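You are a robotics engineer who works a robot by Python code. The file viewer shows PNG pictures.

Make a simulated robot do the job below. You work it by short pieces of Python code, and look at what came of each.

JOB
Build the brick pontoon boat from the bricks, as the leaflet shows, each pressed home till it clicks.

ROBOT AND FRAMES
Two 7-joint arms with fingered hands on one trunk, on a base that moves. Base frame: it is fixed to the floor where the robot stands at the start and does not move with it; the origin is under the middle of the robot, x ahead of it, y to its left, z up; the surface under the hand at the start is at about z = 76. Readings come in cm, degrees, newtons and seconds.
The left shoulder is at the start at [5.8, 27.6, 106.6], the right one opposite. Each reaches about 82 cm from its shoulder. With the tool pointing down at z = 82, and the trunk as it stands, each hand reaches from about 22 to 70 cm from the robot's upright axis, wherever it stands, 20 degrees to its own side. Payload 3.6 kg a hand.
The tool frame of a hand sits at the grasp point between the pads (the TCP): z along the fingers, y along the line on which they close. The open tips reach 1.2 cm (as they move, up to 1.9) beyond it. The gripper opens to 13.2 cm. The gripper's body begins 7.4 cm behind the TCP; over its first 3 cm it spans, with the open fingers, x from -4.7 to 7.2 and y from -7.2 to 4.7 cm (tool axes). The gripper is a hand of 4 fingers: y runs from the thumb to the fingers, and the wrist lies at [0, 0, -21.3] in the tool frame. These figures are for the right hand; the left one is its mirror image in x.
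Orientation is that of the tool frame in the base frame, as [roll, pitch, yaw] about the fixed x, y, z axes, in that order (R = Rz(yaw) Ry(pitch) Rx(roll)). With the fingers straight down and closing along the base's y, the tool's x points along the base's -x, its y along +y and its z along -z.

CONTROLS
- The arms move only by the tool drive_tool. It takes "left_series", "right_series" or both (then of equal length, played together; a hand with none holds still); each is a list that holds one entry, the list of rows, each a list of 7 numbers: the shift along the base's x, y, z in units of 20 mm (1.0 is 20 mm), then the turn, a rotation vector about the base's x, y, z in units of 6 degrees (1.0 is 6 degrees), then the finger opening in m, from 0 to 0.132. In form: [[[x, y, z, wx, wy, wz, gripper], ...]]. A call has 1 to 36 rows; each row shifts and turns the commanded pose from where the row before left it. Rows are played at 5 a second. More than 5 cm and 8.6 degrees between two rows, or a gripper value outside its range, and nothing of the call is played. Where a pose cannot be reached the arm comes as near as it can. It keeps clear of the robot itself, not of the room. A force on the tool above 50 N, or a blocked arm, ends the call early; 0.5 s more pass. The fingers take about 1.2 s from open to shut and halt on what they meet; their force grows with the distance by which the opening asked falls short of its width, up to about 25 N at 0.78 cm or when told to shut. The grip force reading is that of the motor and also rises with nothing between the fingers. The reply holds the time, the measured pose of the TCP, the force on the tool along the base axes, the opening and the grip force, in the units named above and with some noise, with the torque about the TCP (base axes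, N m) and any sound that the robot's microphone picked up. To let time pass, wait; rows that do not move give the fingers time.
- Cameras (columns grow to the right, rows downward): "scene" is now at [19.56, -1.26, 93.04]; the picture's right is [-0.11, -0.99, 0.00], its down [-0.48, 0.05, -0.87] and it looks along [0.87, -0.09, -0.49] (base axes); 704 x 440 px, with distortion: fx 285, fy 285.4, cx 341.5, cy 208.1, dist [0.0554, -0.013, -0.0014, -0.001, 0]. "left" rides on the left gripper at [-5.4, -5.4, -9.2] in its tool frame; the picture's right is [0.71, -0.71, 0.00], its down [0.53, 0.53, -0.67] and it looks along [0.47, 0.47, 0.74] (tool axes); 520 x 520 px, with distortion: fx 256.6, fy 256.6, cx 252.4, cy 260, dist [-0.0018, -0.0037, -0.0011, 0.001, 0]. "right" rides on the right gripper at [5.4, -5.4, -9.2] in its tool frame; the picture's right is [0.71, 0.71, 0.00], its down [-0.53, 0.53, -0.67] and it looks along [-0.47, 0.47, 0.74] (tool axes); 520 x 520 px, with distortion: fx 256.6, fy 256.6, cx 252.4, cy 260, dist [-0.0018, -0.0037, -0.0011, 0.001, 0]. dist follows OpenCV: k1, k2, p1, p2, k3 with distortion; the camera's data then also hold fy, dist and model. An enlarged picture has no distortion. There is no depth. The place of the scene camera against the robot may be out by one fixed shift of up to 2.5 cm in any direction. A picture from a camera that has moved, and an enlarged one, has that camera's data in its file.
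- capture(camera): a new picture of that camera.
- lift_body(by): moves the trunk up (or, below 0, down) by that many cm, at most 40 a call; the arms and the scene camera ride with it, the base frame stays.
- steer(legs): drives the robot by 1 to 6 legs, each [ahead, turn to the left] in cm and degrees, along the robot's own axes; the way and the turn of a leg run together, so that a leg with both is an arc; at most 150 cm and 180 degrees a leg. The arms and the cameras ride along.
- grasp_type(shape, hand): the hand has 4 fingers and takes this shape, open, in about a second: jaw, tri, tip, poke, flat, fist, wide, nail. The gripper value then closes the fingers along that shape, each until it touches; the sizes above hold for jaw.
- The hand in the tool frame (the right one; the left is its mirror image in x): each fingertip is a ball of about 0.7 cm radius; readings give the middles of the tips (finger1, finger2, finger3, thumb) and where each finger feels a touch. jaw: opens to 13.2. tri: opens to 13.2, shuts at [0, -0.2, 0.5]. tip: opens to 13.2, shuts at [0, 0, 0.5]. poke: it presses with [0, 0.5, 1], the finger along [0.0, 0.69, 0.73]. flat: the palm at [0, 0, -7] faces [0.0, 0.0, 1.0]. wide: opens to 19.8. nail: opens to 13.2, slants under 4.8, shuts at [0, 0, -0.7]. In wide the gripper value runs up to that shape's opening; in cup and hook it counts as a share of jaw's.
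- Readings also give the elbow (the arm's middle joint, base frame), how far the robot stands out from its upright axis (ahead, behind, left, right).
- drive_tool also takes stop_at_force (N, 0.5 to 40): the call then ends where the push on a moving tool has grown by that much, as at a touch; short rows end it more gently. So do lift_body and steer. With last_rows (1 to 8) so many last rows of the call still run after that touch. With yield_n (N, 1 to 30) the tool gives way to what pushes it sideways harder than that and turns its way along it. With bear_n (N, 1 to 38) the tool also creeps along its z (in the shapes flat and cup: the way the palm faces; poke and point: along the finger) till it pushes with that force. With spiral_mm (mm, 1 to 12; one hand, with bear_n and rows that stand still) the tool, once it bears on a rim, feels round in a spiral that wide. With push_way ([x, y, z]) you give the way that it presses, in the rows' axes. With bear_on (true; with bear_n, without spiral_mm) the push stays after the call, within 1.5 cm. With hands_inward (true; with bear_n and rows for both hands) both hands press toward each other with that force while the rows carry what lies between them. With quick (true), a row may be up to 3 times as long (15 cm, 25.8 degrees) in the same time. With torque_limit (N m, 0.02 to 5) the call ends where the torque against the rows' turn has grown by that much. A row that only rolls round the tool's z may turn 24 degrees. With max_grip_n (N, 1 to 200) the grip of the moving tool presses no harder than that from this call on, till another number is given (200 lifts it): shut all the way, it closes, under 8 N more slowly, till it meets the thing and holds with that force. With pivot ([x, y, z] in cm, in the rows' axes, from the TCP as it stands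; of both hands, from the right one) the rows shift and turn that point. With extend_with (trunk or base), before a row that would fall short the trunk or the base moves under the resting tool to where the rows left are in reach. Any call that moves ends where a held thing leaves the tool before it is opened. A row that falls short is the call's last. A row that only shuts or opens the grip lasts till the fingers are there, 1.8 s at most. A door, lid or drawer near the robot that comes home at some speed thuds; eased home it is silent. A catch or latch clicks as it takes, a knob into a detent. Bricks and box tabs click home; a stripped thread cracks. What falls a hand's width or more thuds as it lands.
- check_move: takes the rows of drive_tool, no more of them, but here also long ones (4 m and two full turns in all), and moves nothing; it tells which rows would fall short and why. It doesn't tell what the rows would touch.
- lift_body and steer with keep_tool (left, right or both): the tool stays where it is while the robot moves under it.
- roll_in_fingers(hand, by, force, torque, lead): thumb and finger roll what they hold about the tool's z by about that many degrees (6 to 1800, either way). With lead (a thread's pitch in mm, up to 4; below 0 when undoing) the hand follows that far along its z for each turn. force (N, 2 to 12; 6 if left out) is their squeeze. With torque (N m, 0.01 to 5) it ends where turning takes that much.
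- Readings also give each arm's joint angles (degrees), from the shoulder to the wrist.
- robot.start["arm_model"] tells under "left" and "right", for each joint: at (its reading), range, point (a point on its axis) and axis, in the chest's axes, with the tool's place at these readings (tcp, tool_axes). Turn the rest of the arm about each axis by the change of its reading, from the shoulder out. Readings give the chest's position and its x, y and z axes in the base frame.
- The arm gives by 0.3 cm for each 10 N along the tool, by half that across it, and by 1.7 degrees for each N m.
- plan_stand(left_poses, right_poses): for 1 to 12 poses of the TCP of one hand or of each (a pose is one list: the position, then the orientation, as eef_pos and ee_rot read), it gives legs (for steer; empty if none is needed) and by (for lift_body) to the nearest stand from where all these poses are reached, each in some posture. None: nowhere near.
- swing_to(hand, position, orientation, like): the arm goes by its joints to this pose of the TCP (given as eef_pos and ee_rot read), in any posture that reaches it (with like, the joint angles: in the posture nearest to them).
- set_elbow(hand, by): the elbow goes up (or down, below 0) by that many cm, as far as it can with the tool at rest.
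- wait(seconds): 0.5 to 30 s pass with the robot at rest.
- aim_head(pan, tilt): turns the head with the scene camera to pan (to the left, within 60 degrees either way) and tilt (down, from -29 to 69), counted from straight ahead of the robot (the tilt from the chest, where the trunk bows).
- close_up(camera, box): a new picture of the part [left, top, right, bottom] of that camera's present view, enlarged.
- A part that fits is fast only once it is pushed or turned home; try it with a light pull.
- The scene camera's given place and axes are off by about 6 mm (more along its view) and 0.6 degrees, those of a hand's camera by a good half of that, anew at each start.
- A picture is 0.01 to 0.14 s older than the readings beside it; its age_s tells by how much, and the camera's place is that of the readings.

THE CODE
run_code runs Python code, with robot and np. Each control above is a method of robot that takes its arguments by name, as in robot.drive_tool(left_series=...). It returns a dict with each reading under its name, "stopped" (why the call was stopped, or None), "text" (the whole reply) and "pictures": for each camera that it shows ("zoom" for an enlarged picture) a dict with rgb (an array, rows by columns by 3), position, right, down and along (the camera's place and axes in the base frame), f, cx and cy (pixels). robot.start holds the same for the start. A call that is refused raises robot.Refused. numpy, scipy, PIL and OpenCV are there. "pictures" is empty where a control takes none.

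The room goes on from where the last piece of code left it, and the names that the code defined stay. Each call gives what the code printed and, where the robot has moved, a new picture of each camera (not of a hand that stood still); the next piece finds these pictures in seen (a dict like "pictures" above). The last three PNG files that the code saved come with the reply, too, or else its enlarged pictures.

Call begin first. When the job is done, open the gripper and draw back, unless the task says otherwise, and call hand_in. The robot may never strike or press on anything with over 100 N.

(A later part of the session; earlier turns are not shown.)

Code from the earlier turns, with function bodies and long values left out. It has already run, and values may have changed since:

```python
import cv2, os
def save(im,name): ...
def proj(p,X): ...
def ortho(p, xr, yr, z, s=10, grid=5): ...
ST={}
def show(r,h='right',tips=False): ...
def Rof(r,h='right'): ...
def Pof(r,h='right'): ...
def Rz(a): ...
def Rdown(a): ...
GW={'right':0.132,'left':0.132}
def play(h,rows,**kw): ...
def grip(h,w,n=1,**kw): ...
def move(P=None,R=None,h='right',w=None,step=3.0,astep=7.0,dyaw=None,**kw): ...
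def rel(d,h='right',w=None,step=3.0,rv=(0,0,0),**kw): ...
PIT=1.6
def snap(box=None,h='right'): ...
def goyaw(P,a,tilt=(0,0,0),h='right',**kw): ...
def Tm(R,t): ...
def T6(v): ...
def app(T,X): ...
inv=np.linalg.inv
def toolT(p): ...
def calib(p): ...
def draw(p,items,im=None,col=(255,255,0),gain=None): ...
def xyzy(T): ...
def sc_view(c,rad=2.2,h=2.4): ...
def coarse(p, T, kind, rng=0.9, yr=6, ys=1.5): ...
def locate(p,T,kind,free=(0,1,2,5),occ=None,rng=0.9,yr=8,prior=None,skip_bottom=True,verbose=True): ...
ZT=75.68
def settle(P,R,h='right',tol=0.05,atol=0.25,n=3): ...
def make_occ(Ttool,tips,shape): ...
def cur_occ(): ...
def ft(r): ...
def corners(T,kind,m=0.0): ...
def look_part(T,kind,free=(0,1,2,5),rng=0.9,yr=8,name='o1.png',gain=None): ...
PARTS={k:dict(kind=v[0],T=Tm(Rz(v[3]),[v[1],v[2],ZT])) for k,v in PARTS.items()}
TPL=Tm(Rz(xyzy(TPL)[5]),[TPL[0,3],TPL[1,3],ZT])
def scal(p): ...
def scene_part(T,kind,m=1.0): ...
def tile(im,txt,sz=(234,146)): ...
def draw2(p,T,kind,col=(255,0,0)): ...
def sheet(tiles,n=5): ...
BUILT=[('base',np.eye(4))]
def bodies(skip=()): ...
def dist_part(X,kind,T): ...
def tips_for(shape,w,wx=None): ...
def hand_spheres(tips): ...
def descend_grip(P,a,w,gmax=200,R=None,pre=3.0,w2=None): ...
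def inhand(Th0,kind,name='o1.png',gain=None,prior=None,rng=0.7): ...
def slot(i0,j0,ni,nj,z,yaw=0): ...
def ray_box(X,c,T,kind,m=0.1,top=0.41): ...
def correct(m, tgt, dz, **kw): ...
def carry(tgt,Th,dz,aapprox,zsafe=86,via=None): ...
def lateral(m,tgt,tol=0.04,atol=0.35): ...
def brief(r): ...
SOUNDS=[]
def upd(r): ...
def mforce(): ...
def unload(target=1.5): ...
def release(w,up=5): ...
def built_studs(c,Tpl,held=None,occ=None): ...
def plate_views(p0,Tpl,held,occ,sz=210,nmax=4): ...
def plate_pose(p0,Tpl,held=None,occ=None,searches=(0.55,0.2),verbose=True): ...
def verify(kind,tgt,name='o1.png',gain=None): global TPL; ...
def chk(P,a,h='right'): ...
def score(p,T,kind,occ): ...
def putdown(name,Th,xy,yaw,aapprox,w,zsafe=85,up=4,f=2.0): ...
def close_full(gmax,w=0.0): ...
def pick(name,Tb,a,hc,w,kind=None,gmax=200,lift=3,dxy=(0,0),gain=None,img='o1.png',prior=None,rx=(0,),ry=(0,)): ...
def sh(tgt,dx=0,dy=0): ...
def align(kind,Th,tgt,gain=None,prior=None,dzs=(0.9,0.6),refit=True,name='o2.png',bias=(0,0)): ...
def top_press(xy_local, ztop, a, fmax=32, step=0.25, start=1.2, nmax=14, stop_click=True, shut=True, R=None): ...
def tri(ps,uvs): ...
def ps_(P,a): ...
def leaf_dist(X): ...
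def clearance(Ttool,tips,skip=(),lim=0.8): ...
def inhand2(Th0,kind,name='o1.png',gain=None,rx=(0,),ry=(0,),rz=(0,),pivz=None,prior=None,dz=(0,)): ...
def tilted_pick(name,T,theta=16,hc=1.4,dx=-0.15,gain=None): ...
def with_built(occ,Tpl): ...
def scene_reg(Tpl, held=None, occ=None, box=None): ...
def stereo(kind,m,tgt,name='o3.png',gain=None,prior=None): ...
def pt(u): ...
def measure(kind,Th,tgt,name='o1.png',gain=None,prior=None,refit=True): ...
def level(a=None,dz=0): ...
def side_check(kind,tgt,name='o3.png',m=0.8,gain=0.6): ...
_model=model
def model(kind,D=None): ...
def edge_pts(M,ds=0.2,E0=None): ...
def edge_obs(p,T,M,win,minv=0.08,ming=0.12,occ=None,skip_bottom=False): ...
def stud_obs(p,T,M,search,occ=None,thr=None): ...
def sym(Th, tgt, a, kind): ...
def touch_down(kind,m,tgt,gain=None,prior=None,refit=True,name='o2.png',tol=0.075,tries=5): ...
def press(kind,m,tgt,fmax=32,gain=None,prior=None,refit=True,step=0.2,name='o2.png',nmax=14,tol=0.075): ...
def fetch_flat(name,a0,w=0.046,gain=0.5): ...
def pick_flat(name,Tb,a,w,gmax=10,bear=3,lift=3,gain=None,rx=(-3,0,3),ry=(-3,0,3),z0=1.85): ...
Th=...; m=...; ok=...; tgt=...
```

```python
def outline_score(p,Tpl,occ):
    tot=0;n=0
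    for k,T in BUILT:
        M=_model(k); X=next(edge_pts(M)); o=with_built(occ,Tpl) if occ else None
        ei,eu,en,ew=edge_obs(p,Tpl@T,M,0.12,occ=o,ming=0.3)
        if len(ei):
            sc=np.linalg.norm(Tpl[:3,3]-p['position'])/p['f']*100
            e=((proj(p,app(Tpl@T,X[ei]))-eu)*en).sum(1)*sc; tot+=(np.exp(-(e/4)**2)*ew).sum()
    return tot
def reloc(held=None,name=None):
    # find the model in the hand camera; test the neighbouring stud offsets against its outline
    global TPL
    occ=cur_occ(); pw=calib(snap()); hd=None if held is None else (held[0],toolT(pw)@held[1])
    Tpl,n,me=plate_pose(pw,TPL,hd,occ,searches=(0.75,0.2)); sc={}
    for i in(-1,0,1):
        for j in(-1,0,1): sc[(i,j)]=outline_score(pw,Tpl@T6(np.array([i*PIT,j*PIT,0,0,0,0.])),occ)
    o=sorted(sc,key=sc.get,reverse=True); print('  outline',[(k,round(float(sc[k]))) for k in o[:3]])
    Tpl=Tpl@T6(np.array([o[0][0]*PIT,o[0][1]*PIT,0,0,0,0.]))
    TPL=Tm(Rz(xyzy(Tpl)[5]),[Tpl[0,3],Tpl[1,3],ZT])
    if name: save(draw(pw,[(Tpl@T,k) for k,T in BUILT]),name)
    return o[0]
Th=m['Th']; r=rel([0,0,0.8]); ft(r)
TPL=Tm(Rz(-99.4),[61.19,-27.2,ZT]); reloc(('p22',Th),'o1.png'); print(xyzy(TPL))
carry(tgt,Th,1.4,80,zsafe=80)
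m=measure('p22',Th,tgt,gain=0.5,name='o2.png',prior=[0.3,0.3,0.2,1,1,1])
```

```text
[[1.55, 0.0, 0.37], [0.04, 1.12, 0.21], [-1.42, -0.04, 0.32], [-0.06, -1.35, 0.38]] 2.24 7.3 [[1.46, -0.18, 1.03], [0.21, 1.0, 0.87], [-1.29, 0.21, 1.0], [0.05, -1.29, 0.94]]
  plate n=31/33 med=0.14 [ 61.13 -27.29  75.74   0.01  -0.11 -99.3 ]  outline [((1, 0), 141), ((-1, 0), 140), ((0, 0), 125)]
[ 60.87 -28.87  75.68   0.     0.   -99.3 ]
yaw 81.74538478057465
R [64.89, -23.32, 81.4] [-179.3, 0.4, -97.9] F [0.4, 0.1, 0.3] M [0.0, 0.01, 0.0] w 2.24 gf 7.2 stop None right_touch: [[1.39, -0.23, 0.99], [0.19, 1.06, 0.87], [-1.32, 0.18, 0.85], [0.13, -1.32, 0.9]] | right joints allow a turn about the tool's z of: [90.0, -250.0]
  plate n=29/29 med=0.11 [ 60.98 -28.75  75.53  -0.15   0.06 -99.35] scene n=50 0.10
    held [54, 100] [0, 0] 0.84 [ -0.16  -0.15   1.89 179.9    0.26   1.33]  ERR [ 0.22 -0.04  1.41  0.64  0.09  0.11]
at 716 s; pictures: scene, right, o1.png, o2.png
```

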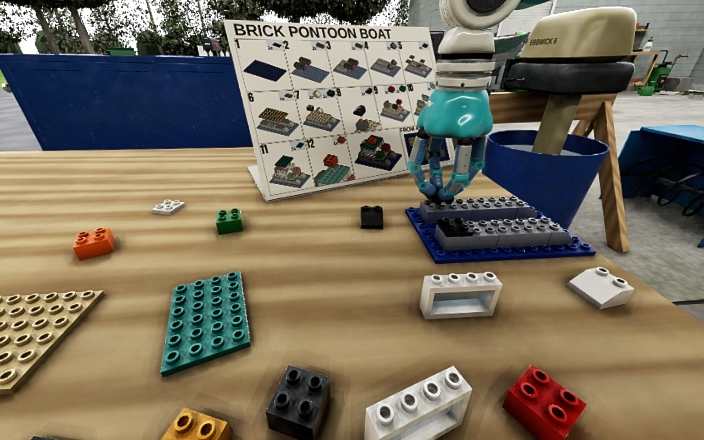

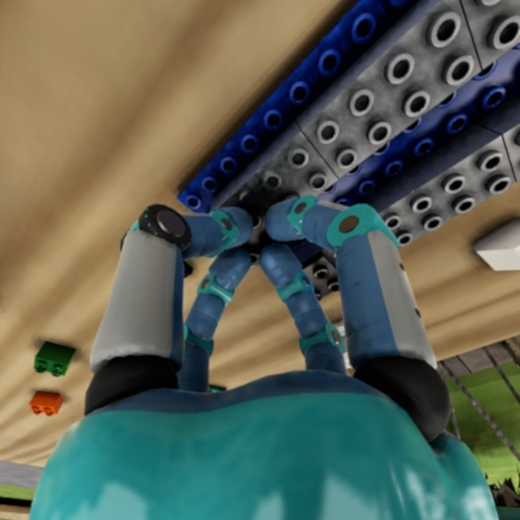

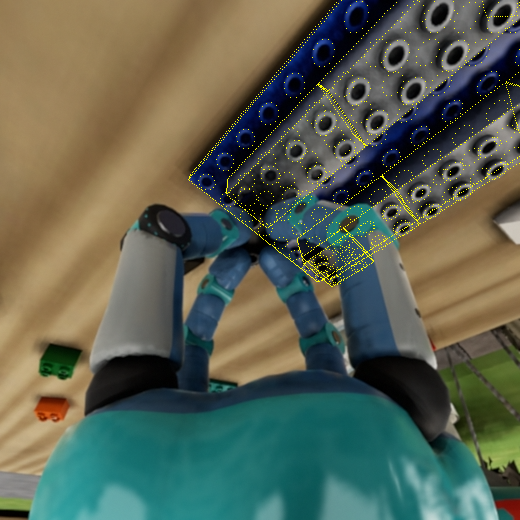

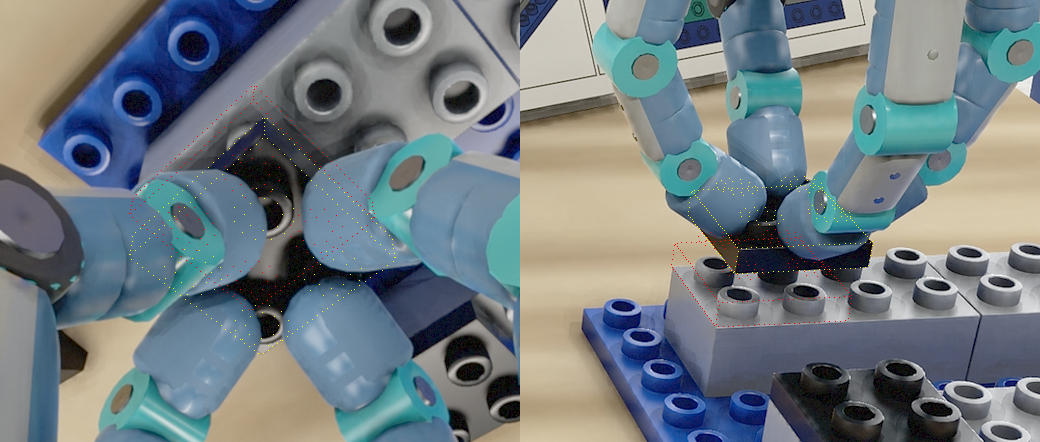

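```python
PR=[0.2,0.2,0.1,0.15,0.15,0.3]
m,ok=align('p22',m['Th'],tgt,gain=0.5,prior=PR,dzs=(0.65,)); print(ok)
if np.hypot(*m['err'][:2])<0.2:
    m,ok=press('p22',m,tgt,fmax=18,gain=0.5,prior=PR); print(ok); ft(ST['last'])
```

```text
plate n=27/28 med=0.12 [ 60.98 -28.75  75.54  -0.13   0.02 -99.34] scene n=49 0.11
    held [53, 108] [0, 0] 0.86 [ -0.16  -0.15   1.89 179.92   0.17   1.18]  ERR [ 0.21 -0.05  1.41  0.64  0.22  0.26]
  plate n=26/26 med=0.15 [ 60.86 -28.94  75.67  -0.11   0.15 -99.35] scene n=48 0.09
    held [52, 101] [0, 0] 0.86 [ -0.15  -0.16   1.88 179.91   0.13   1.21]  ERR [ 0.01 -0.02  0.65  0.11  0.22 -0.26]
True
  plate n=25/25 med=0.13 [ 60.97 -28.8   75.75   0.03  -0.18 -99.34] scene n=48 0.11
    held [54, 109] [0, 0] 0.82 [  -0.16   -0.19    1.89 -179.1    -0.8     0.71]  ERR [0.01 0.1  0.42 1.07 1.18 0.22]
    F [0.4, 0.9, 1.4] True
  plate n=23/24 med=0.14 [ 60.98 -28.83  75.66  -0.01  -0.17 -99.35] scene n=49 0.11
    held [49, 104] [0, 0] 0.82 [  -0.15   -0.24    1.9  -178.71   -0.4     0.23]  ERR [0.   0.07 0.33 1.5  0.78 0.61]
    F [-1.2, -0.7, 2.8] True
  ** SOUND 725.4 heard: click
  press [(4.2, 80.41), (8.2, 80.41), (8.8, 80.26), (10.7, 80.16)] [ 0.25 -1.23 10.65] 
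  plate n=24/24 med=0.13 [ 60.97 -28.81  75.71  -0.06   0.07 -99.18] scene n=48 0.10
    held [38, 105] [0, 0] 0.85 [  -0.16   -0.16    1.85 -179.05    0.08    0.91]  ERR [-0.   -0.01  0.04  1.41  0.36 -0.03]
True
[[1.46, -0.02, 0.28], [0.04, 1.13, 0.21], [-1.42, -0.04, 0.32], [0.03, -1.33, 0.27]] 2.32 9.8 [[1.37, -0.07, 1.07], [0.24, 0.98, 0.86], [-1.27, 0.08, 0.86], [0.15, -1.36, 0.92]]
at 726 s; pictures: scene, right, o2.png
```

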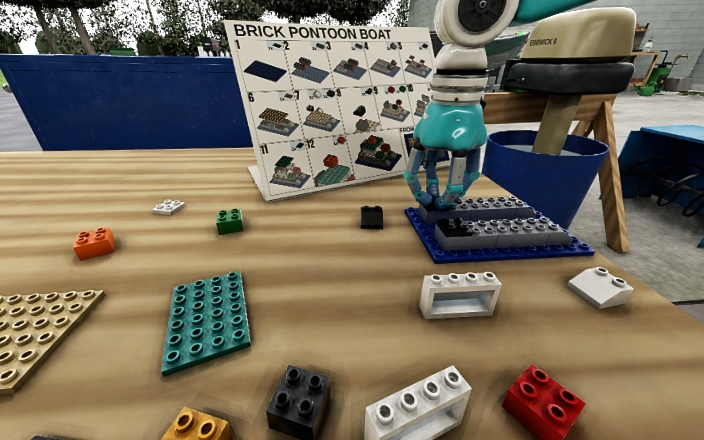

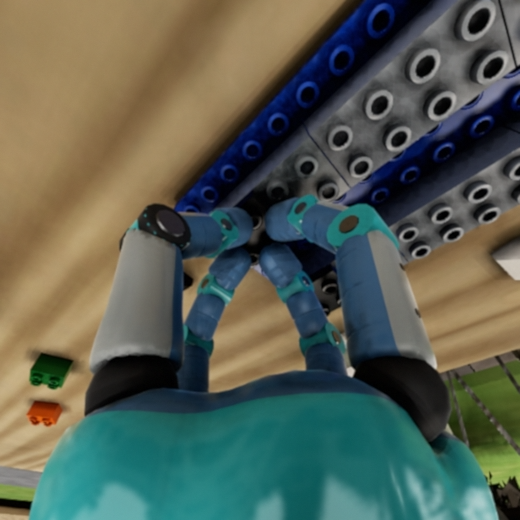

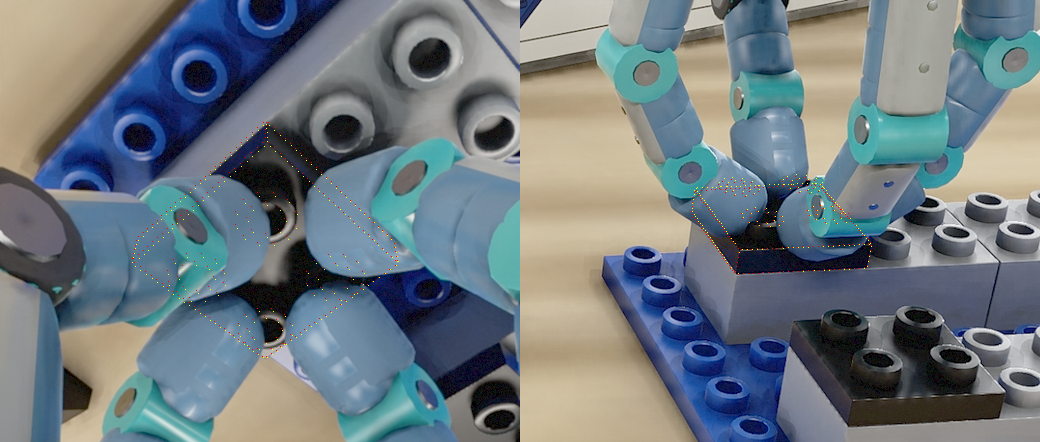

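```python
def release2(dw=0.7,up=4.5,wend=0.05):
    unload(0.6); w=(ST['right_grip_width']+dw)/100
    r=play('right',[[0,0,0.04,0,0,0,w],[0,0,0.04,0,0,0,w],[0,0,0,0,0,0,w],[0,0,0,0,0,0,w]]); ft(r)
    if r['right_finger_force']>3:
        w+=0.004; r=grip('right',w,n=3); ft(r)
    r=rel([0,0,1.5],step=0.3,stop_at_force=4)
    if r['stopped']: show(r); return r
    r=rel([0,0,0.8],step=1.0)
    return rel([0,0,up-2.3],step=1.5,w=max(w,wend))
def scene_overlay(name='o3.png',extra=(),gain=0.75):
    occ=cur_occ(); p,n2,me2=scene_reg(TPL,None,occ); im=(255*(p['rgb']/255.)**gain).astype(np.uint8)
    for k,T in BUILT+list(extra):
        M=_model(k); X,Dn,N1,N2=edge_pts(M,0.25); c=app(inv(TPL@T),p['position']); v=c-X
        vis=(np.maximum((N1*v).sum(1),(N2*v).sum(1))>0)&~with_built(occ,TPL)(app(TPL@T,X),p['position'])
        for u in proj(p,app(TPL@T,X[vis])): cv2.circle(im,(int(round(u[0])),int(round(u[1]))),1,(255,0,0),-1)
    save(im,name); print('  scene',n2,round(me2,2))
release2(); BUILT.append(('p22',tgt)); reloc(); print(xyzy(TPL)); scene_overlay()
Th=fetch_flat('p3',160)
```

```text
unloaded [ 0.28 -0.08 -0.36]
[[2.09, -0.02, 0.54], [0.03, 2.07, 0.44], [-2.26, -0.07, 0.57], [0.0, -2.12, 0.48]] 2.92 0.1 None
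  plate n=36/40 med=0.16 [ 61.02 -28.89  75.7    0.08  -0.05 -99.09]  outline [((0, 0), 259), ((-1, 0), 185), ((0, -1), 152)]
[ 61.02 -28.89  75.68   0.     0.   -99.09]
  scene 54 0.13
p3 yaw 157.82999999999998 {'table': 0.25}
p22 {'ne': [176], 'ns': [4], 'med': 0.081, 'inl': 0.9}
[ 44.88  13.8   75.48   0.     0.   -22.51]
R [44.85, 13.92, 77.81] [-179.7, -0.3, -22.6] F [0.0, 0.2, 0.1] M [0.01, -0.01, 0.02] w 4.62 gf 0.0 stop None right joints allow a turn about the tool's z of: [130.0, -230.0]
table touch [44.97, 13.89, 77.26] [0.0, -0.8, 1.7] True
[[1.69, -0.01, 0.39], [-0.06, 1.84, 0.38], [-1.88, 0.04, 0.44], [-0.08, -1.48, 0.32]] 2.45 9.9 [[1.49, -0.03, 1.06], [-0.16, 1.64, 1.14], [-1.62, -0.41, 1.1], [0.31, -1.49, 1.14]]
[[1.69, -0.01, 0.39], [-0.06, 1.84, 0.38], [-1.58, -0.05, 0.37], [-0.08, -1.48, 0.32]] 2.45 9.9 [[1.5, -0.44, 1.1], [0.03, 1.64, 1.14], [-1.55, -0.19, 0.98], [0.07, -1.52, 1.05]]
in hand 62.2 [2] 0.82 [ -0.1    0.17   2.   178.62  -1.32   0.51] change [-0.15 -0.11 -0.15 -0.97  0.93 -0.59]
at 753 s; pictures: scene, right, o3.png, o1.png
```

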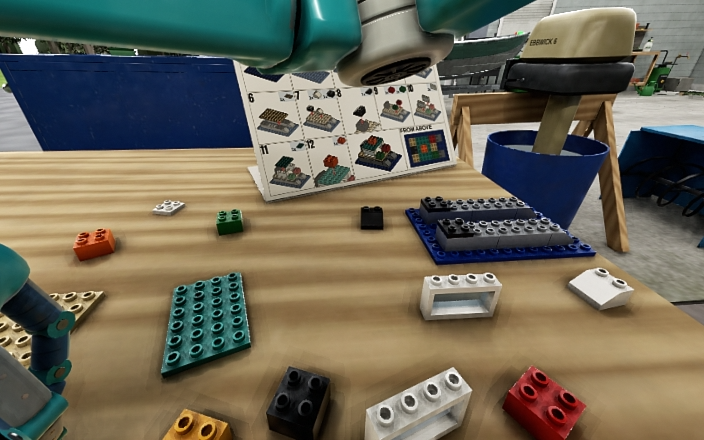

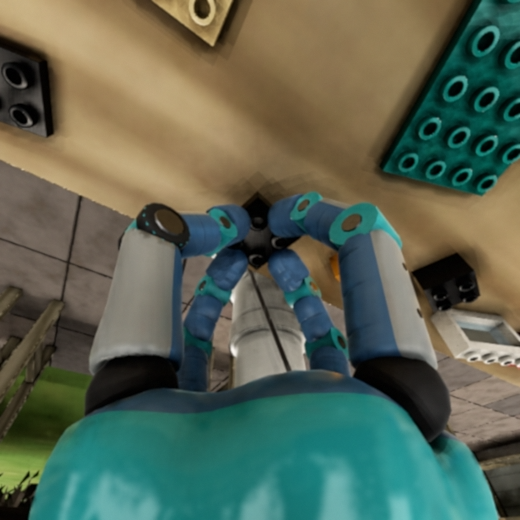

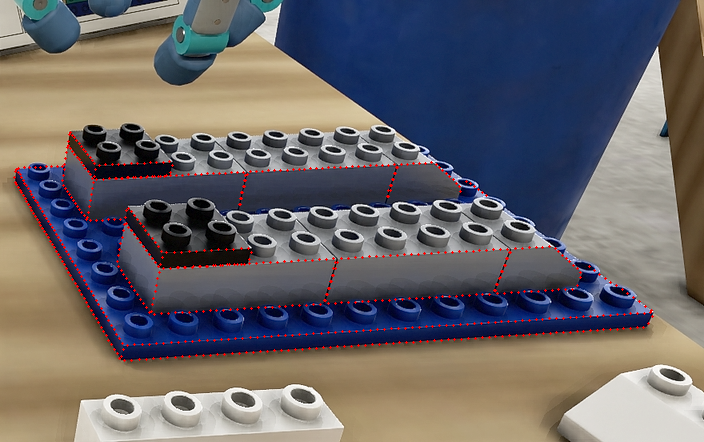

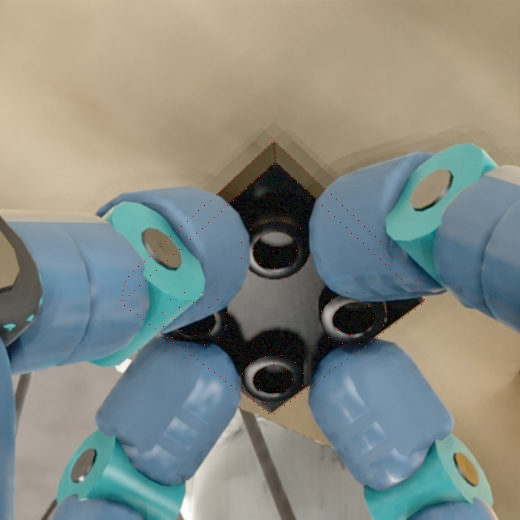

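```python
def place_p22(Th,tgt,via):
    Th=sym(Th,tgt,80,'p22')
    for P,a in via:
        r=goyaw(P,a,step=2.0)
        if r['right_grip_width']<1.5 or r['stopped']: show(r); return None,False
    carry(tgt,Th,1.6,80,zsafe=82.5); ft(ST['last'])
    Th=inhand2(Th,'p22',gain=0.5,rx=(-2,0,2),ry=(-2,0,2),name=None)
    m=measure('p22',Th,tgt,gain=0.5,name=None,prior=[0.3,0.3,0.2,1,1,1])
    m,ok=align('p22',m['Th'],tgt,gain=0.5,prior=PR,dzs=(0.7,)); print(ok)
    if np.hypot(*m['err'][:2])>0.2: return m,False
    m,ok=press('p22',m,tgt,fmax=18,gain=0.5,prior=PR); print(ok)
    return m,ok
tgt=slot(7,5,2,2,2.56)
m,ok=place_p22(Th,tgt,[((56,6,81),130),((61,-10,82.5),90)])
```

```text
R [57.44, 1.17, 81.42] [-180.0, 0.4, -62.8] F [0.1, 0.2, -0.1] M [0.0, 0.03, -0.03] w 0.89 gf 0.0 stop stopped in row 5 (right hand): the held thing left the tool; the commanded pose is now the measured one right joints allow a turn about the tool's z of: [100.0, -250.0] | stopped in row 5 (right hand): the held thing left the tool; the commanded pose is now the measured one
at 756 s; pictures: scene, right
```

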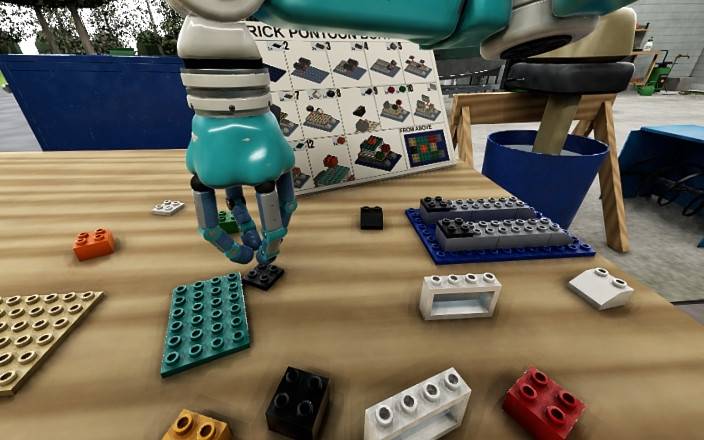

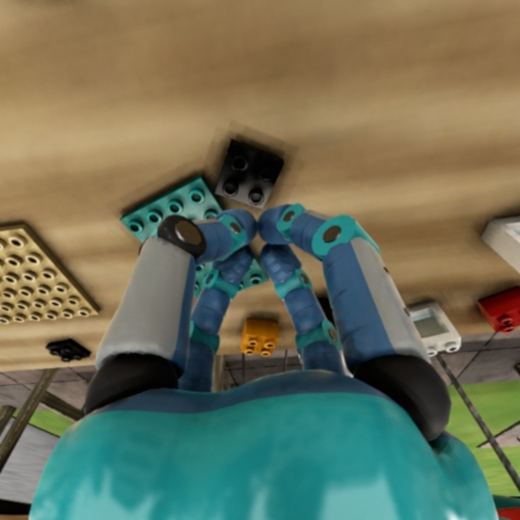

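```python
r=rel([0,0,2],w=0.06); PARTS['p3']['used']=False
r=goyaw([59.5,1.5,83],110); p=calib(snap([150,60,370,280]))
save(ortho(p,(52,66),(-6,10),ZT+0.64,s=40,grid=2),'o1.png')
```

```text
at 758 s; pictures: scene, right, o1.png
```

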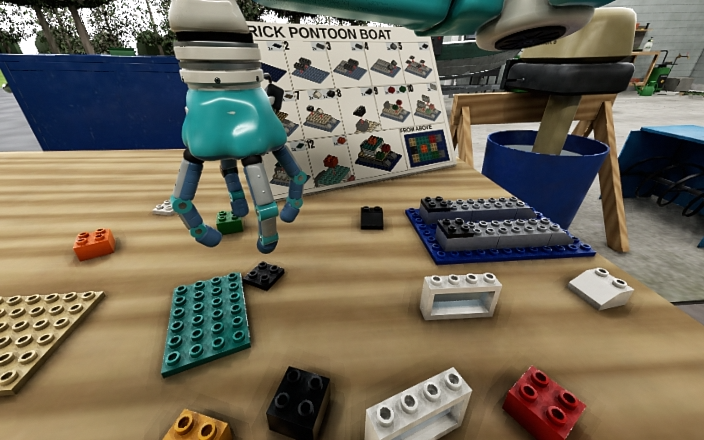

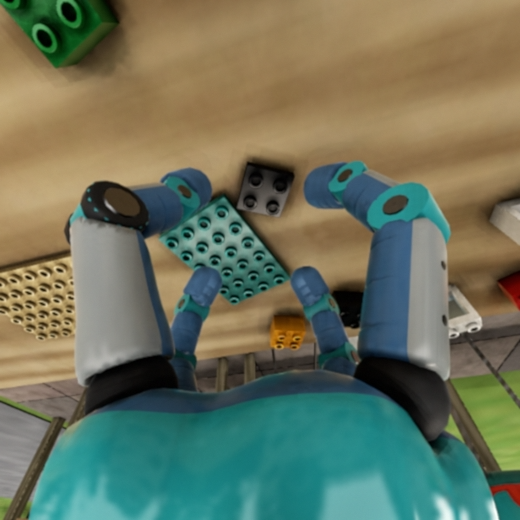

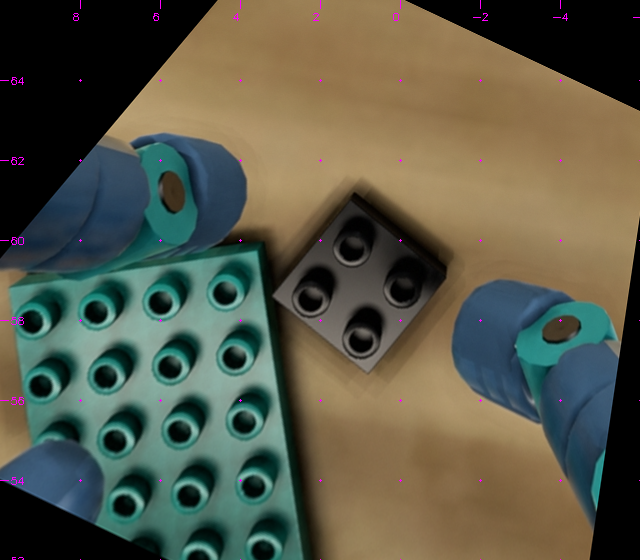

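```python
Tb,p=look_part(Tm(Rz(-39),[58.9,1.0,ZT]),'p22',name=None,free=(0,1,5)); PARTS['p3']['T']=Tb
PARTS['teal']['T'],_=look_part(PARTS['teal']['T'],'teal',name=None,free=(0,1,5),rng=0.7,yr=3)
a=xyzy(Tb)[5]+135
r=grip('right',0.0,n=3,max_grip_n=200); P=np.r_[Tb[:2,3],ZT+1.05+2.3]
r=goyaw(P+[0,0,1],a); r=settle(P,Rdown(a),tol=0.1,n=2)
r=rel([0,0,-1.5],step=0.12,stop_at_force=2.5); show(r)
if r['stopped']:
    r=rel([1.0,-6,0],step=0.5,bear_n=3); show(r)
    r=rel([0,0,4],step=1); r=grip('right',0.055,n=2)
    T=Tb.copy(); T[:2,3]+=[1,-6]
    Tb,p=look_part(T,'p22',name='o1.png',free=(0,1,5),gain=0.5,yr=15); PARTS['p3']['T']=Tb
```

```text
p22 {'ne': [184], 'ns': [4], 'med': 0.229, 'inl': 0.53}
[ 58.82   1.04  75.68   0.     0.   -38.67]
teal {'ne': [100], 'ns': [21], 'med': 0.123, 'inl': 0.72}
[54.59  6.02 75.68  0.    0.   98.41]
R [58.83, 1.12, 78.31] [179.8, -0.1, -83.7] F [-1.6, -0.6, 1.9] M [-0.01, -0.02, 0.02] w 0.0 gf 25.0 stop stopped in row 10 (right hand): the force on the tool changed by as much as was asked; the commanded pose now lies on the row's line, as far along as the tool got right joints allow a turn about the tool's z of: [90.0, -270.0] | stopped in row 10 (right hand): the force on the tool changed by as much as was asked; the commanded pose now lies on the row's line, as far along as the tool got
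R [59.93, -4.84, 78.37] [180.0, 0.0, -83.6] F [0.3, 2.1, 5.5] M [-0.03, 0.0, 0.01] w 0.0 gf 25.0 stop None right joints allow a turn about the tool's z of: [90.0, -260.0]
p22 {'ne': [185], 'ns': [4], 'med': 0.14, 'inl': 0.76}
[ 59.77  -4.89  75.68   0.     0.   -39.07]
at 773 s; pictures: scene, right, o1.png
```

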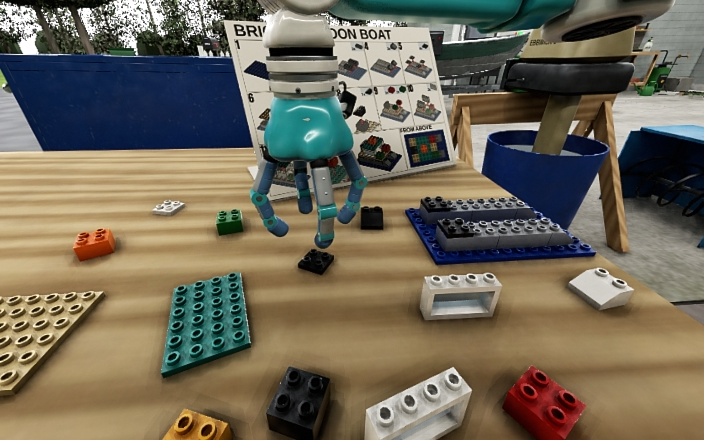

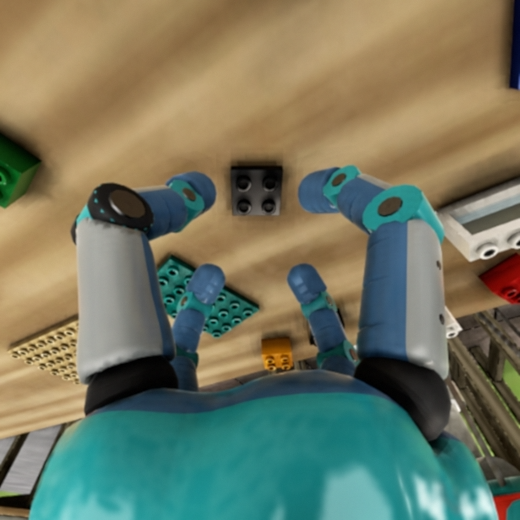

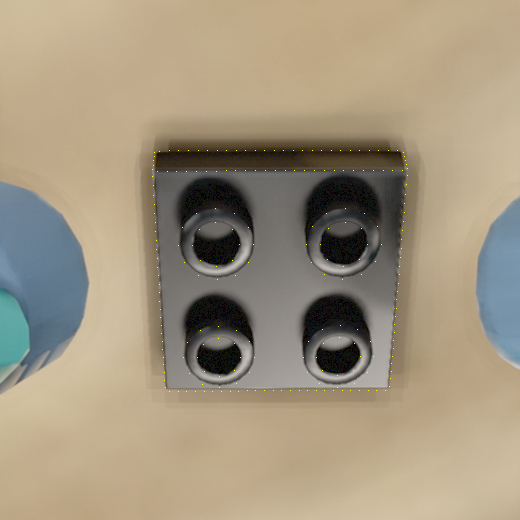

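```python
def pick_flat(name,Tb,a,w,gmax=5,bear=8,lift=1.2,gain=None,rx=(-2,0,2),ry=(-2,0,2),dz=(-0.2,0,0.2),z0=1.6):
    kind=PARTS[name]['kind']; P=np.r_[Tb[:2,3],ZT+2.1]
    if not descend_grip(P,a,w,pre=2): return None
    r=rel([0,0,-1.2],step=0.1,stop_at_force=2.5); print('table touch',r['right_eef_pos'],r['right_contact_force'],bool(r['stopped']))
    if not r['stopped']: return None
    r=play('right',[[0,0,0,0,0,0,0.0]]*12,max_grip_n=gmax,bear_n=bear); print(r['right_eef_pos'],r.get('right_mean force')); ft(r)
    for k in range(4):
        if r['right_finger_force']>gmax*0.7: break
        r=play('right',[[0,0,0,0,0,0,0.0]]*6); ft(r)
    Tg=Tm(Rof(ST),Pof(ST)); Tb=Tb.copy(); Th0=inv(Tg)@Tb; Th0[:2,3]*=0.3; Th0[2,3]=z0
    r=rel([0,0,lift],step=0.4); r=upd(robot.wait(seconds=1.0)); ft(r)
    if r['right_grip_width']<1.5: print('LOST'); return None
    PARTS[name]['used']=True
    return inhand2(Th0,kind,gain=gain,rx=rx,ry=ry,dz=dz)
a=xyzy(Tb)[5]+90
Th=pick_flat('p3',Tb,a,0.044,gain=0.5)
if Th is not None:
    r=rel([0,3,0],step=3,rv=(0,0,14)); r=rel([0,-3,0],step=3,rv=(0,0,-14)); r=rel([3,0,0],step=3); r=rel([-3,0,0],step=3); r=upd(robot.wait(seconds=5)); ft(r)
    Th=inhand2(Th,'p22',gain=0.5,dz=(-0.2,0))
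```

```text
R [59.79, -4.84, 77.75] [179.9, -0.1, -129.0] F [0.5, 0.1, 0.0] M [0.01, 0.03, -0.01] w 4.42 gf 0.1 stop None right joints allow a turn about the tool's z of: [50.0, -310.0]
table touch [59.92, -4.77, 77.26] [-1.2, -0.6, 2.8] True
[59.96, -4.76, 77.22] [-0.27, -0.1, 7.52]
[[1.98, -0.02, 0.64], [-0.08, 2.16, 0.49], [-2.01, -0.01, 0.5], [-0.05, -1.8, 0.44]] 2.79 5.0 [[1.57, -0.05, 0.72], [-0.02, 1.79, 0.62], [-1.62, 0.01, 0.59], [-0.04, -1.47, 0.67]]
[[1.76, 0.07, 0.35], [-0.07, 1.93, 0.39], [-1.73, -0.04, 0.38], [-0.01, -1.39, 0.27]] 2.57 5.0 [[1.51, 0.23, 1.13], [-0.18, 1.6, 1.11], [-1.61, -0.28, 1.1], [0.07, -1.49, 0.89]]
in hand 64.5 [1] 0.94 [  -0.08    0.19    2.01 -178.84   -1.04  -89.8 ] change [-0.18  0.14 -0.41  1.26  1.15  0.06]
[[1.76, 0.07, 0.35], [-0.05, 1.8, 0.43], [-1.73, -0.04, 0.38], [-0.01, -1.39, 0.27]] 2.57 4.8 [[1.64, 0.22, 1.13], [-0.11, 1.78, 1.07], [-1.61, -0.25, 1.15], [0.08, -1.5, 1.01]]
in hand 59.2 [1] 0.93 [  -0.08    0.18    2.02 -178.7    -0.69  -89.67] change [ 0.01 -0.   -0.01  0.14 -0.36 -0.13]
at 795 s; pictures: scene, right, o1.png
```

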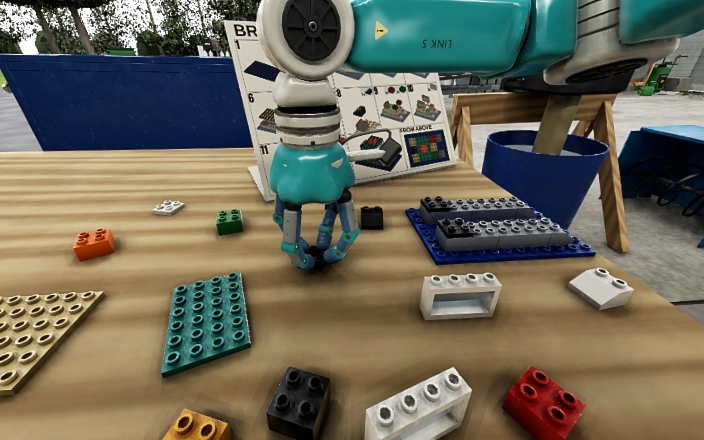

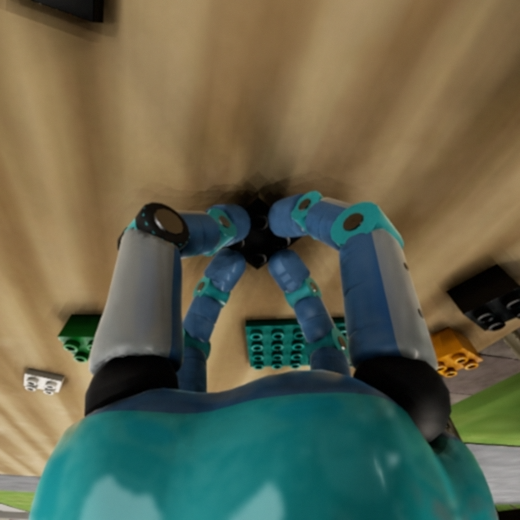

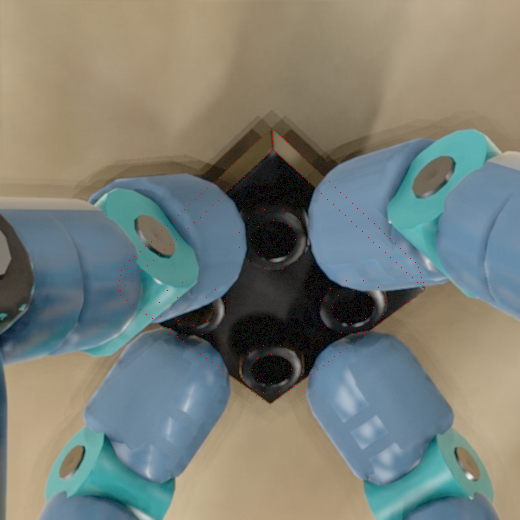

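```python
r=rel([0,0,1.5],step=0.7)
m,ok=place_p22(Th,tgt,[((63,-8,80.5),70),((63.5,-9.5,82.5),80),((64,-20,82.5),80),((63.8,-30,82.5),80)])
ft(ST['last'])
```

```text
yaw 81.24830405546439
R [63.79, -32.68, 81.96] [-179.5, -1.3, -98.5] F [0.8, -0.1, -0.2] M [-0.02, 0.01, -0.01] w 2.59 gf 5.3 stop None right_touch: [[1.67, -0.06, 1.15], [0.14, 1.53, 1.12], [-1.62, -0.14, 1.09], [0.05, -1.5, 1.15]] | right joints allow a turn about the tool's z of: [110.0, -230.0]
[[1.76, 0.07, 0.35], [-0.05, 1.8, 0.43], [-1.73, -0.04, 0.38], [-0.01, -1.46, 0.4]] 2.59 5.3 [[1.67, -0.06, 1.15], [0.14, 1.53, 1.12], [-1.62, -0.14, 1.09], [0.05, -1.5, 1.15]]
in hand 58.6 [2] 0.82 [  -0.02    0.04    1.89 -179.32   -2.29    0.57] change [ 0.05  0.14  0.13  1.38  0.99 -0.23]
  plate n=18/21 med=0.10 [ 60.93 -28.89  75.7   -0.25   0.09 -99.19] scene n=55 0.11
    held [74, 93] [2, 1] 0.87 [ -0.02   0.09   1.94 178.98  -1.     0.58]  ERR [ 0.11  0.12  1.8  -0.26 -0.39  0.03]
  plate n=18/21 med=0.12 [ 60.92 -28.89  75.7   -0.26   0.09 -99.19] scene n=55 0.10
    held [74, 95] [2, 1] 0.85 [ -0.02   0.09   1.94 178.96  -0.97   0.65]  ERR [ 0.11  0.12  1.81 -0.27 -0.41 -0.05]
  plate n=18/20 med=0.11 [ 61.01 -28.89  75.65  -0.28   0.11 -99.01] scene n=48 0.10
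    held [74, 98] [2, 1] 0.84 [ -0.02   0.1    1.95 179.05  -0.81   0.59]  ERR [-0.    0.    0.59 -0.16 -0.09  0.02]
True
  plate n=18/20 med=0.13 [ 60.9  -28.78  75.71  -0.34   0.13 -99.16] scene n=46 0.11
    held [70, 90] [2, 1] 0.88 [ -0.02   0.09   1.95 179.07  -0.91   0.66]  ERR [-0.01 -0.02  0.33 -0.08 -0.01  0.01]
    F [-1.4, -0.3, 2.9] True
  ** SOUND 810.6 heard: click
  press [(4.4, 80.52), (8.2, 80.48), (10.2, 80.38), (11.0, 80.12)] [-1.66  0.28 11.04] 
  plate n=16/18 med=0.09 [ 60.99 -28.8   75.66  -0.05   0.1  -99.18] scene n=46 0.11
    held [67, 79] [2, 1] 0.78 [ -0.02   0.09   1.91 179.46  -1.28   0.96]  ERR [-0.01 -0.01 -0.01  0.32  0.5  -0.26]
True
[[1.76, 0.07, 0.35], [-0.05, 1.8, 0.43], [-1.85, -0.02, 0.41], [0.02, -1.58, 0.31]] 2.59 5.2 [[1.57, 0.07, 1.13], [-0.02, 1.63, 1.03], [-1.61, -0.16, 1.04], [-0.02, -1.51, 0.98]]
at 811 s; pictures: scene, right, o2.png
```

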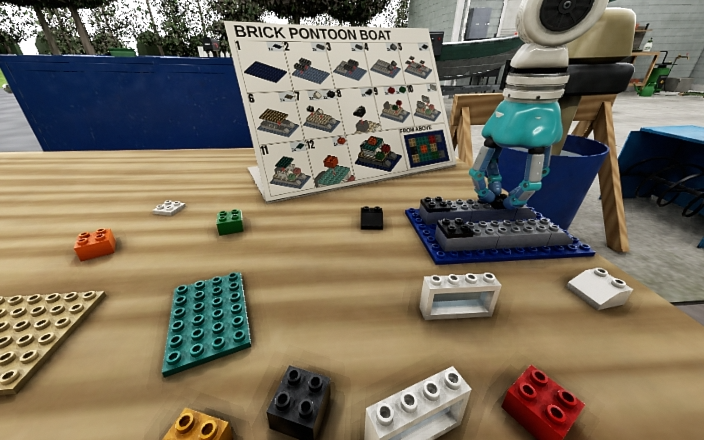

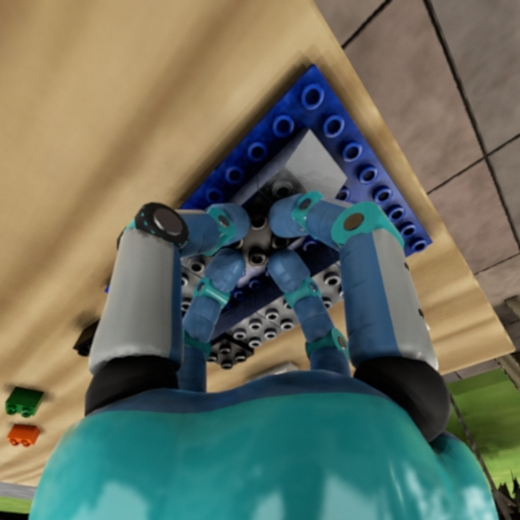

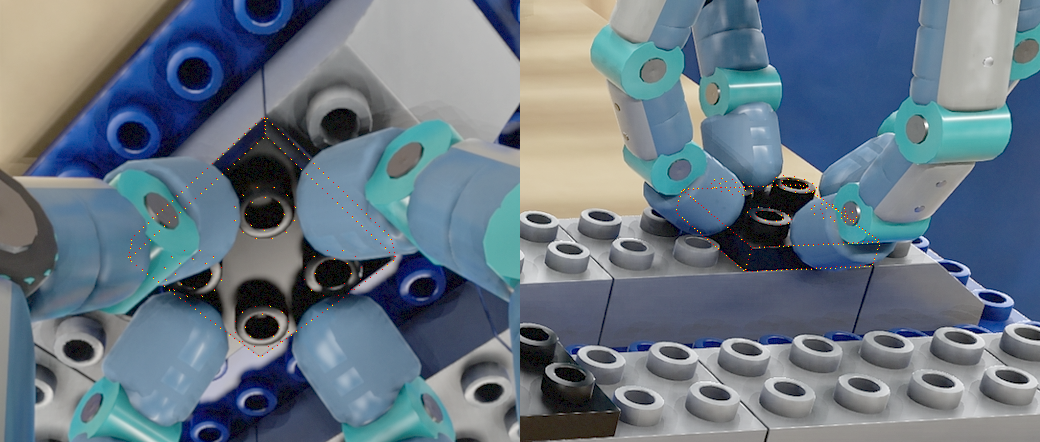

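```python
release2(); BUILT.append(('p22',tgt)); reloc(); print(xyzy(TPL)); side_check('p22',tgt)
r=rel([0,0,1.5]); r=goyaw([58,5,86],140)
Th=fetch_flat('p4',180)
```

```text
unloaded [-0.69 -0.72  1.75]
[[2.28, -0.06, 0.46], [0.0, 2.29, 0.45], [-2.22, 0.04, 0.51], [-0.04, -2.31, 0.59]] 3.35 0.0 [None, None, [-2.28, -0.4, 1.28], None]
  plate n=35/40 med=0.08 [ 60.9  -28.85  75.68  -0.06   0.07 -99.19]  outline [((0, 0), 189), ((0, -1), 138), ((1, 0), 133)]
[ 60.9  -28.85  75.68   0.     0.   -99.19]
  side 49 [171] [4] 0.91 [-0.    0.   -0.01 -0.08  0.12  0.  ]
p4 yaw 180.3 {'table': 0.25}
p22 {'ne': [179], 'ns': [4], 'med': 0.056, 'inl': 0.9}
[46.08 26.16 75.69  0.    0.   -0.29]
R [46.15, 26.2, 77.74] [-179.7, 0.0, 0.2] F [-0.3, -0.3, 0.5] M [-0.02, 0.02, -0.03] w 4.57 gf 0.0 stop None right joints allow a turn about the tool's z of: [160.0, -190.0]
table touch [46.07, 26.24, 77.16] [-0.8, 1.3, 3.7] True
[46.12, 26.2, 77.22] [-0.31, 0.58, 7.6]
[[2.05, 0.05, 0.4], [0.04, 2.12, 0.42], [-1.98, 0.07, 0.58], [-0.01, -1.9, 0.57]] 2.85 5.3 [[1.63, -0.06, 0.63], [-0.06, 1.71, 0.53], [-1.62, -0.04, 0.64], [-0.06, -1.67, 0.81]]
[[1.67, 0.04, 0.39], [-0.02, 1.82, 0.28], [-1.72, -0.02, 0.44], [0.04, -1.49, 0.43]] 2.63 4.8 [[1.65, 0.13, 1.12], [0.31, 1.59, 1.01], [-1.59, -0.08, 1.12], [-0.08, -1.56, 0.96]]
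in hand 54.8 [1] 0.94 [ -0.03   0.06   1.92 177.84   0.99   0.32] change [-0.01 -0.04 -0.32 -1.76 -0.99  0.04]
at 839 s; pictures: scene, right, o3.png, o1.png
```

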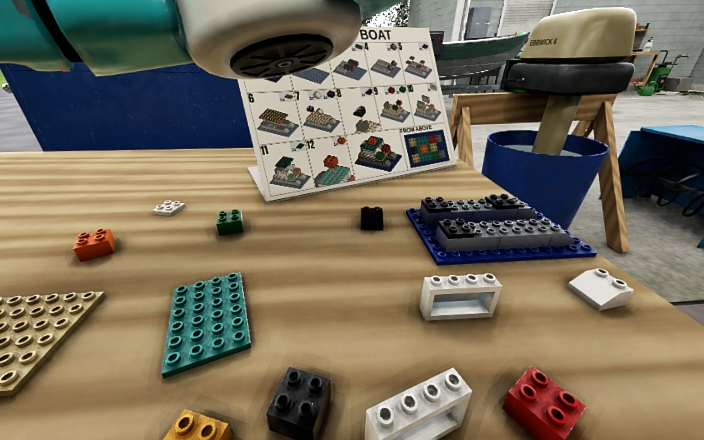

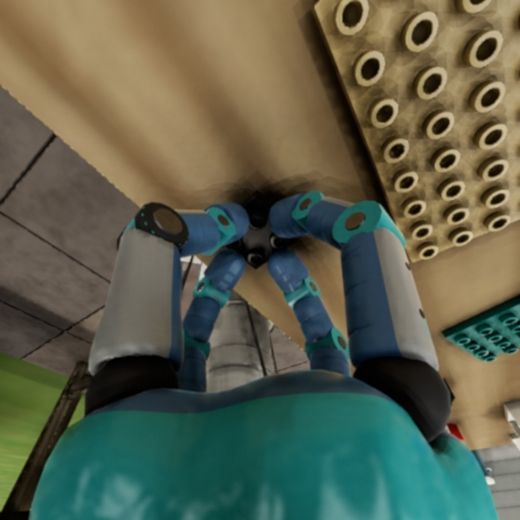

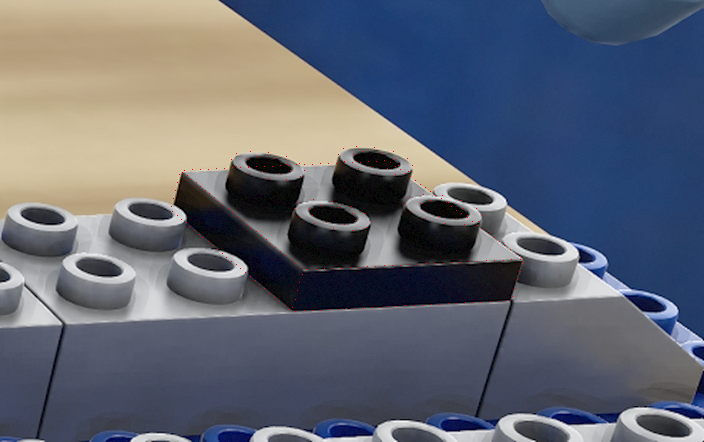

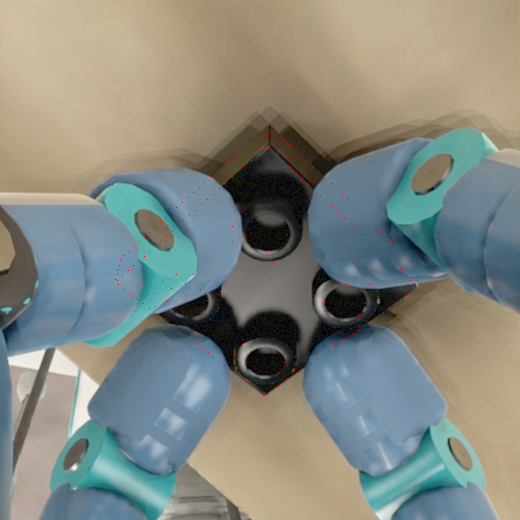

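```python
r=rel([0,0,1.4],step=0.7); print(Pof(ST))
tgt=slot(7,1,2,2,2.56)
m,ok=place_p22(Th,tgt,[((55,22,79.7),165),((61,10,79.7),130),((60,-5,79.7),95),((59.5,-9,82.5),85),((59,-20,82.5),80),((57.8,-30,82.5),80)])
if ok:
    release2(); BUILT.append(('p22',tgt)); reloc(); print(xyzy(TPL)); side_check('p22',tgt,name=None); scene_overlay()
```

```text
[46.18 26.18 79.51]
yaw 81.14972939019374
R [57.16, -31.57, 81.59] [-178.0, 1.1, -98.9] F [0.1, 0.2, -0.4] M [-0.03, -0.03, -0.01] w 2.63 gf 5.2 stop None right_touch: [[1.6, 0.18, 1.15], [0.23, 1.66, 0.93], [-1.57, 0.07, 1.11], [-0.16, -1.49, 1.09]] | right joints allow a turn about the tool's z of: [90.0, -250.0]
[[1.67, 0.04, 0.39], [0.01, 1.67, 0.24], [-1.72, -0.02, 0.44], [0.04, -1.49, 0.43]] 2.63 5.2 [[1.6, 0.18, 1.15], [0.23, 1.66, 0.93], [-1.57, 0.07, 1.11], [-0.16, -1.49, 1.09]]
in hand 61.0 [2] 0.9 [ -0.03   0.02   1.94 178.67  -0.91   1.14] change [-0.01  0.04 -0.02  0.83  1.93 -0.76]
  plate n=33/35 med=0.18 [ 60.99 -29.02  75.66  -0.02   0.09 -99.28] scene n=47 0.12
    held [72, 90] [2, 2] 0.9 [ -0.01   0.03   1.93 177.63  -0.03   0.87]  ERR [-0.13 -0.13  1.44 -0.35  1.07 -0.58]
  plate n=33/34 med=0.20 [ 60.99 -29.02  75.66  -0.03   0.09 -99.28] scene n=47 0.12
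    held [73, 91] [2, 2] 0.86 [ -0.02   0.03   1.93 177.61  -0.04   0.85]  ERR [-0.13 -0.13  1.45 -0.37  1.08 -0.57]
  plate n=32/33 med=0.19 [ 60.94 -28.95  75.73  -0.06   0.05 -99.18] scene n=44 0.13
    held [72, 94] [2, 2] 0.83 [ -0.02   0.03   1.93 177.8   -0.07   0.8 ]  ERR [ 0.05  0.09  0.73  0.55  0.15 -0.12]
  plate n=33/34 med=0.20 [ 60.91 -28.96  75.71   0.     0.02 -99.17] scene n=44 0.13
    held [70, 92] [2, 2] 0.84 [ -0.02   0.02   1.93 177.85  -0.06   0.8 ]  ERR [-0.03 -0.06  0.71 -0.26  0.16  0.37]
True
  plate n=31/32 med=0.20 [ 60.93 -29.15  75.66   0.12   0.02 -99.19] scene n=28 0.11
    held [69, 44] [2, 0] 0.87 [ -0.02   0.02   1.94 178.88   0.18   0.68]  ERR [ 0.07 -0.06  0.4   0.86 -0.08  0.5 ]
    F [-0.5, -0.5, 2.9] True
  plate n=32/33 med=0.23 [ 60.91 -29.02  75.66  -0.13  -0.   -99.03] scene n=44 0.12
    held [72, 92] [2, 2] 0.86 [ -0.03   0.02   1.92 178.3   -0.16   0.83]  ERR [-0.01 -0.    0.34  0.22  0.28  0.2 ]
    F [-0.2, -0.1, 2.0] True
  ** SOUND 863.5 heard: click
  press [(6.4, 80.45), (9.5, 80.32), (8.3, 80.14), (11.9, 80.11)] [ 0.27 -0.94 11.87] 
  plate n=30/33 med=0.19 [ 60.89 -28.93  75.65  -0.06   0.15 -99.13] scene n=42 0.11
    held [62, 71] [2, 2] 0.86 [ -0.02   0.02   1.89 177.85  -0.17   0.98]  ERR [-0.01 -0.01  0.01  0.11  0.06 -0.04]
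True
  unloaded [ 0.33  0.12 -0.35]
[[2.31, 0.0, 0.49], [-0.03, 2.33, 0.47], [-2.38, -0.02, 0.45], [-0.03, -2.23, 0.56]] 3.32 0.0 None
  plate n=43/44 med=0.11 [ 60.78 -28.96  75.64   0.09   0.03 -98.98]  outline [((0, 0), 192), ((1, 0), 134), ((-1, 0), 115)]
[ 60.78 -28.96  75.68   0.     0.   -98.98]
  side 48 [174] [4] 0.9 [ 0.    0.   -0.01 -0.2   0.06  0.  ]
  scene 52 0.13
at 873 s; pictures: scene, right, o2.png, o3.png
```

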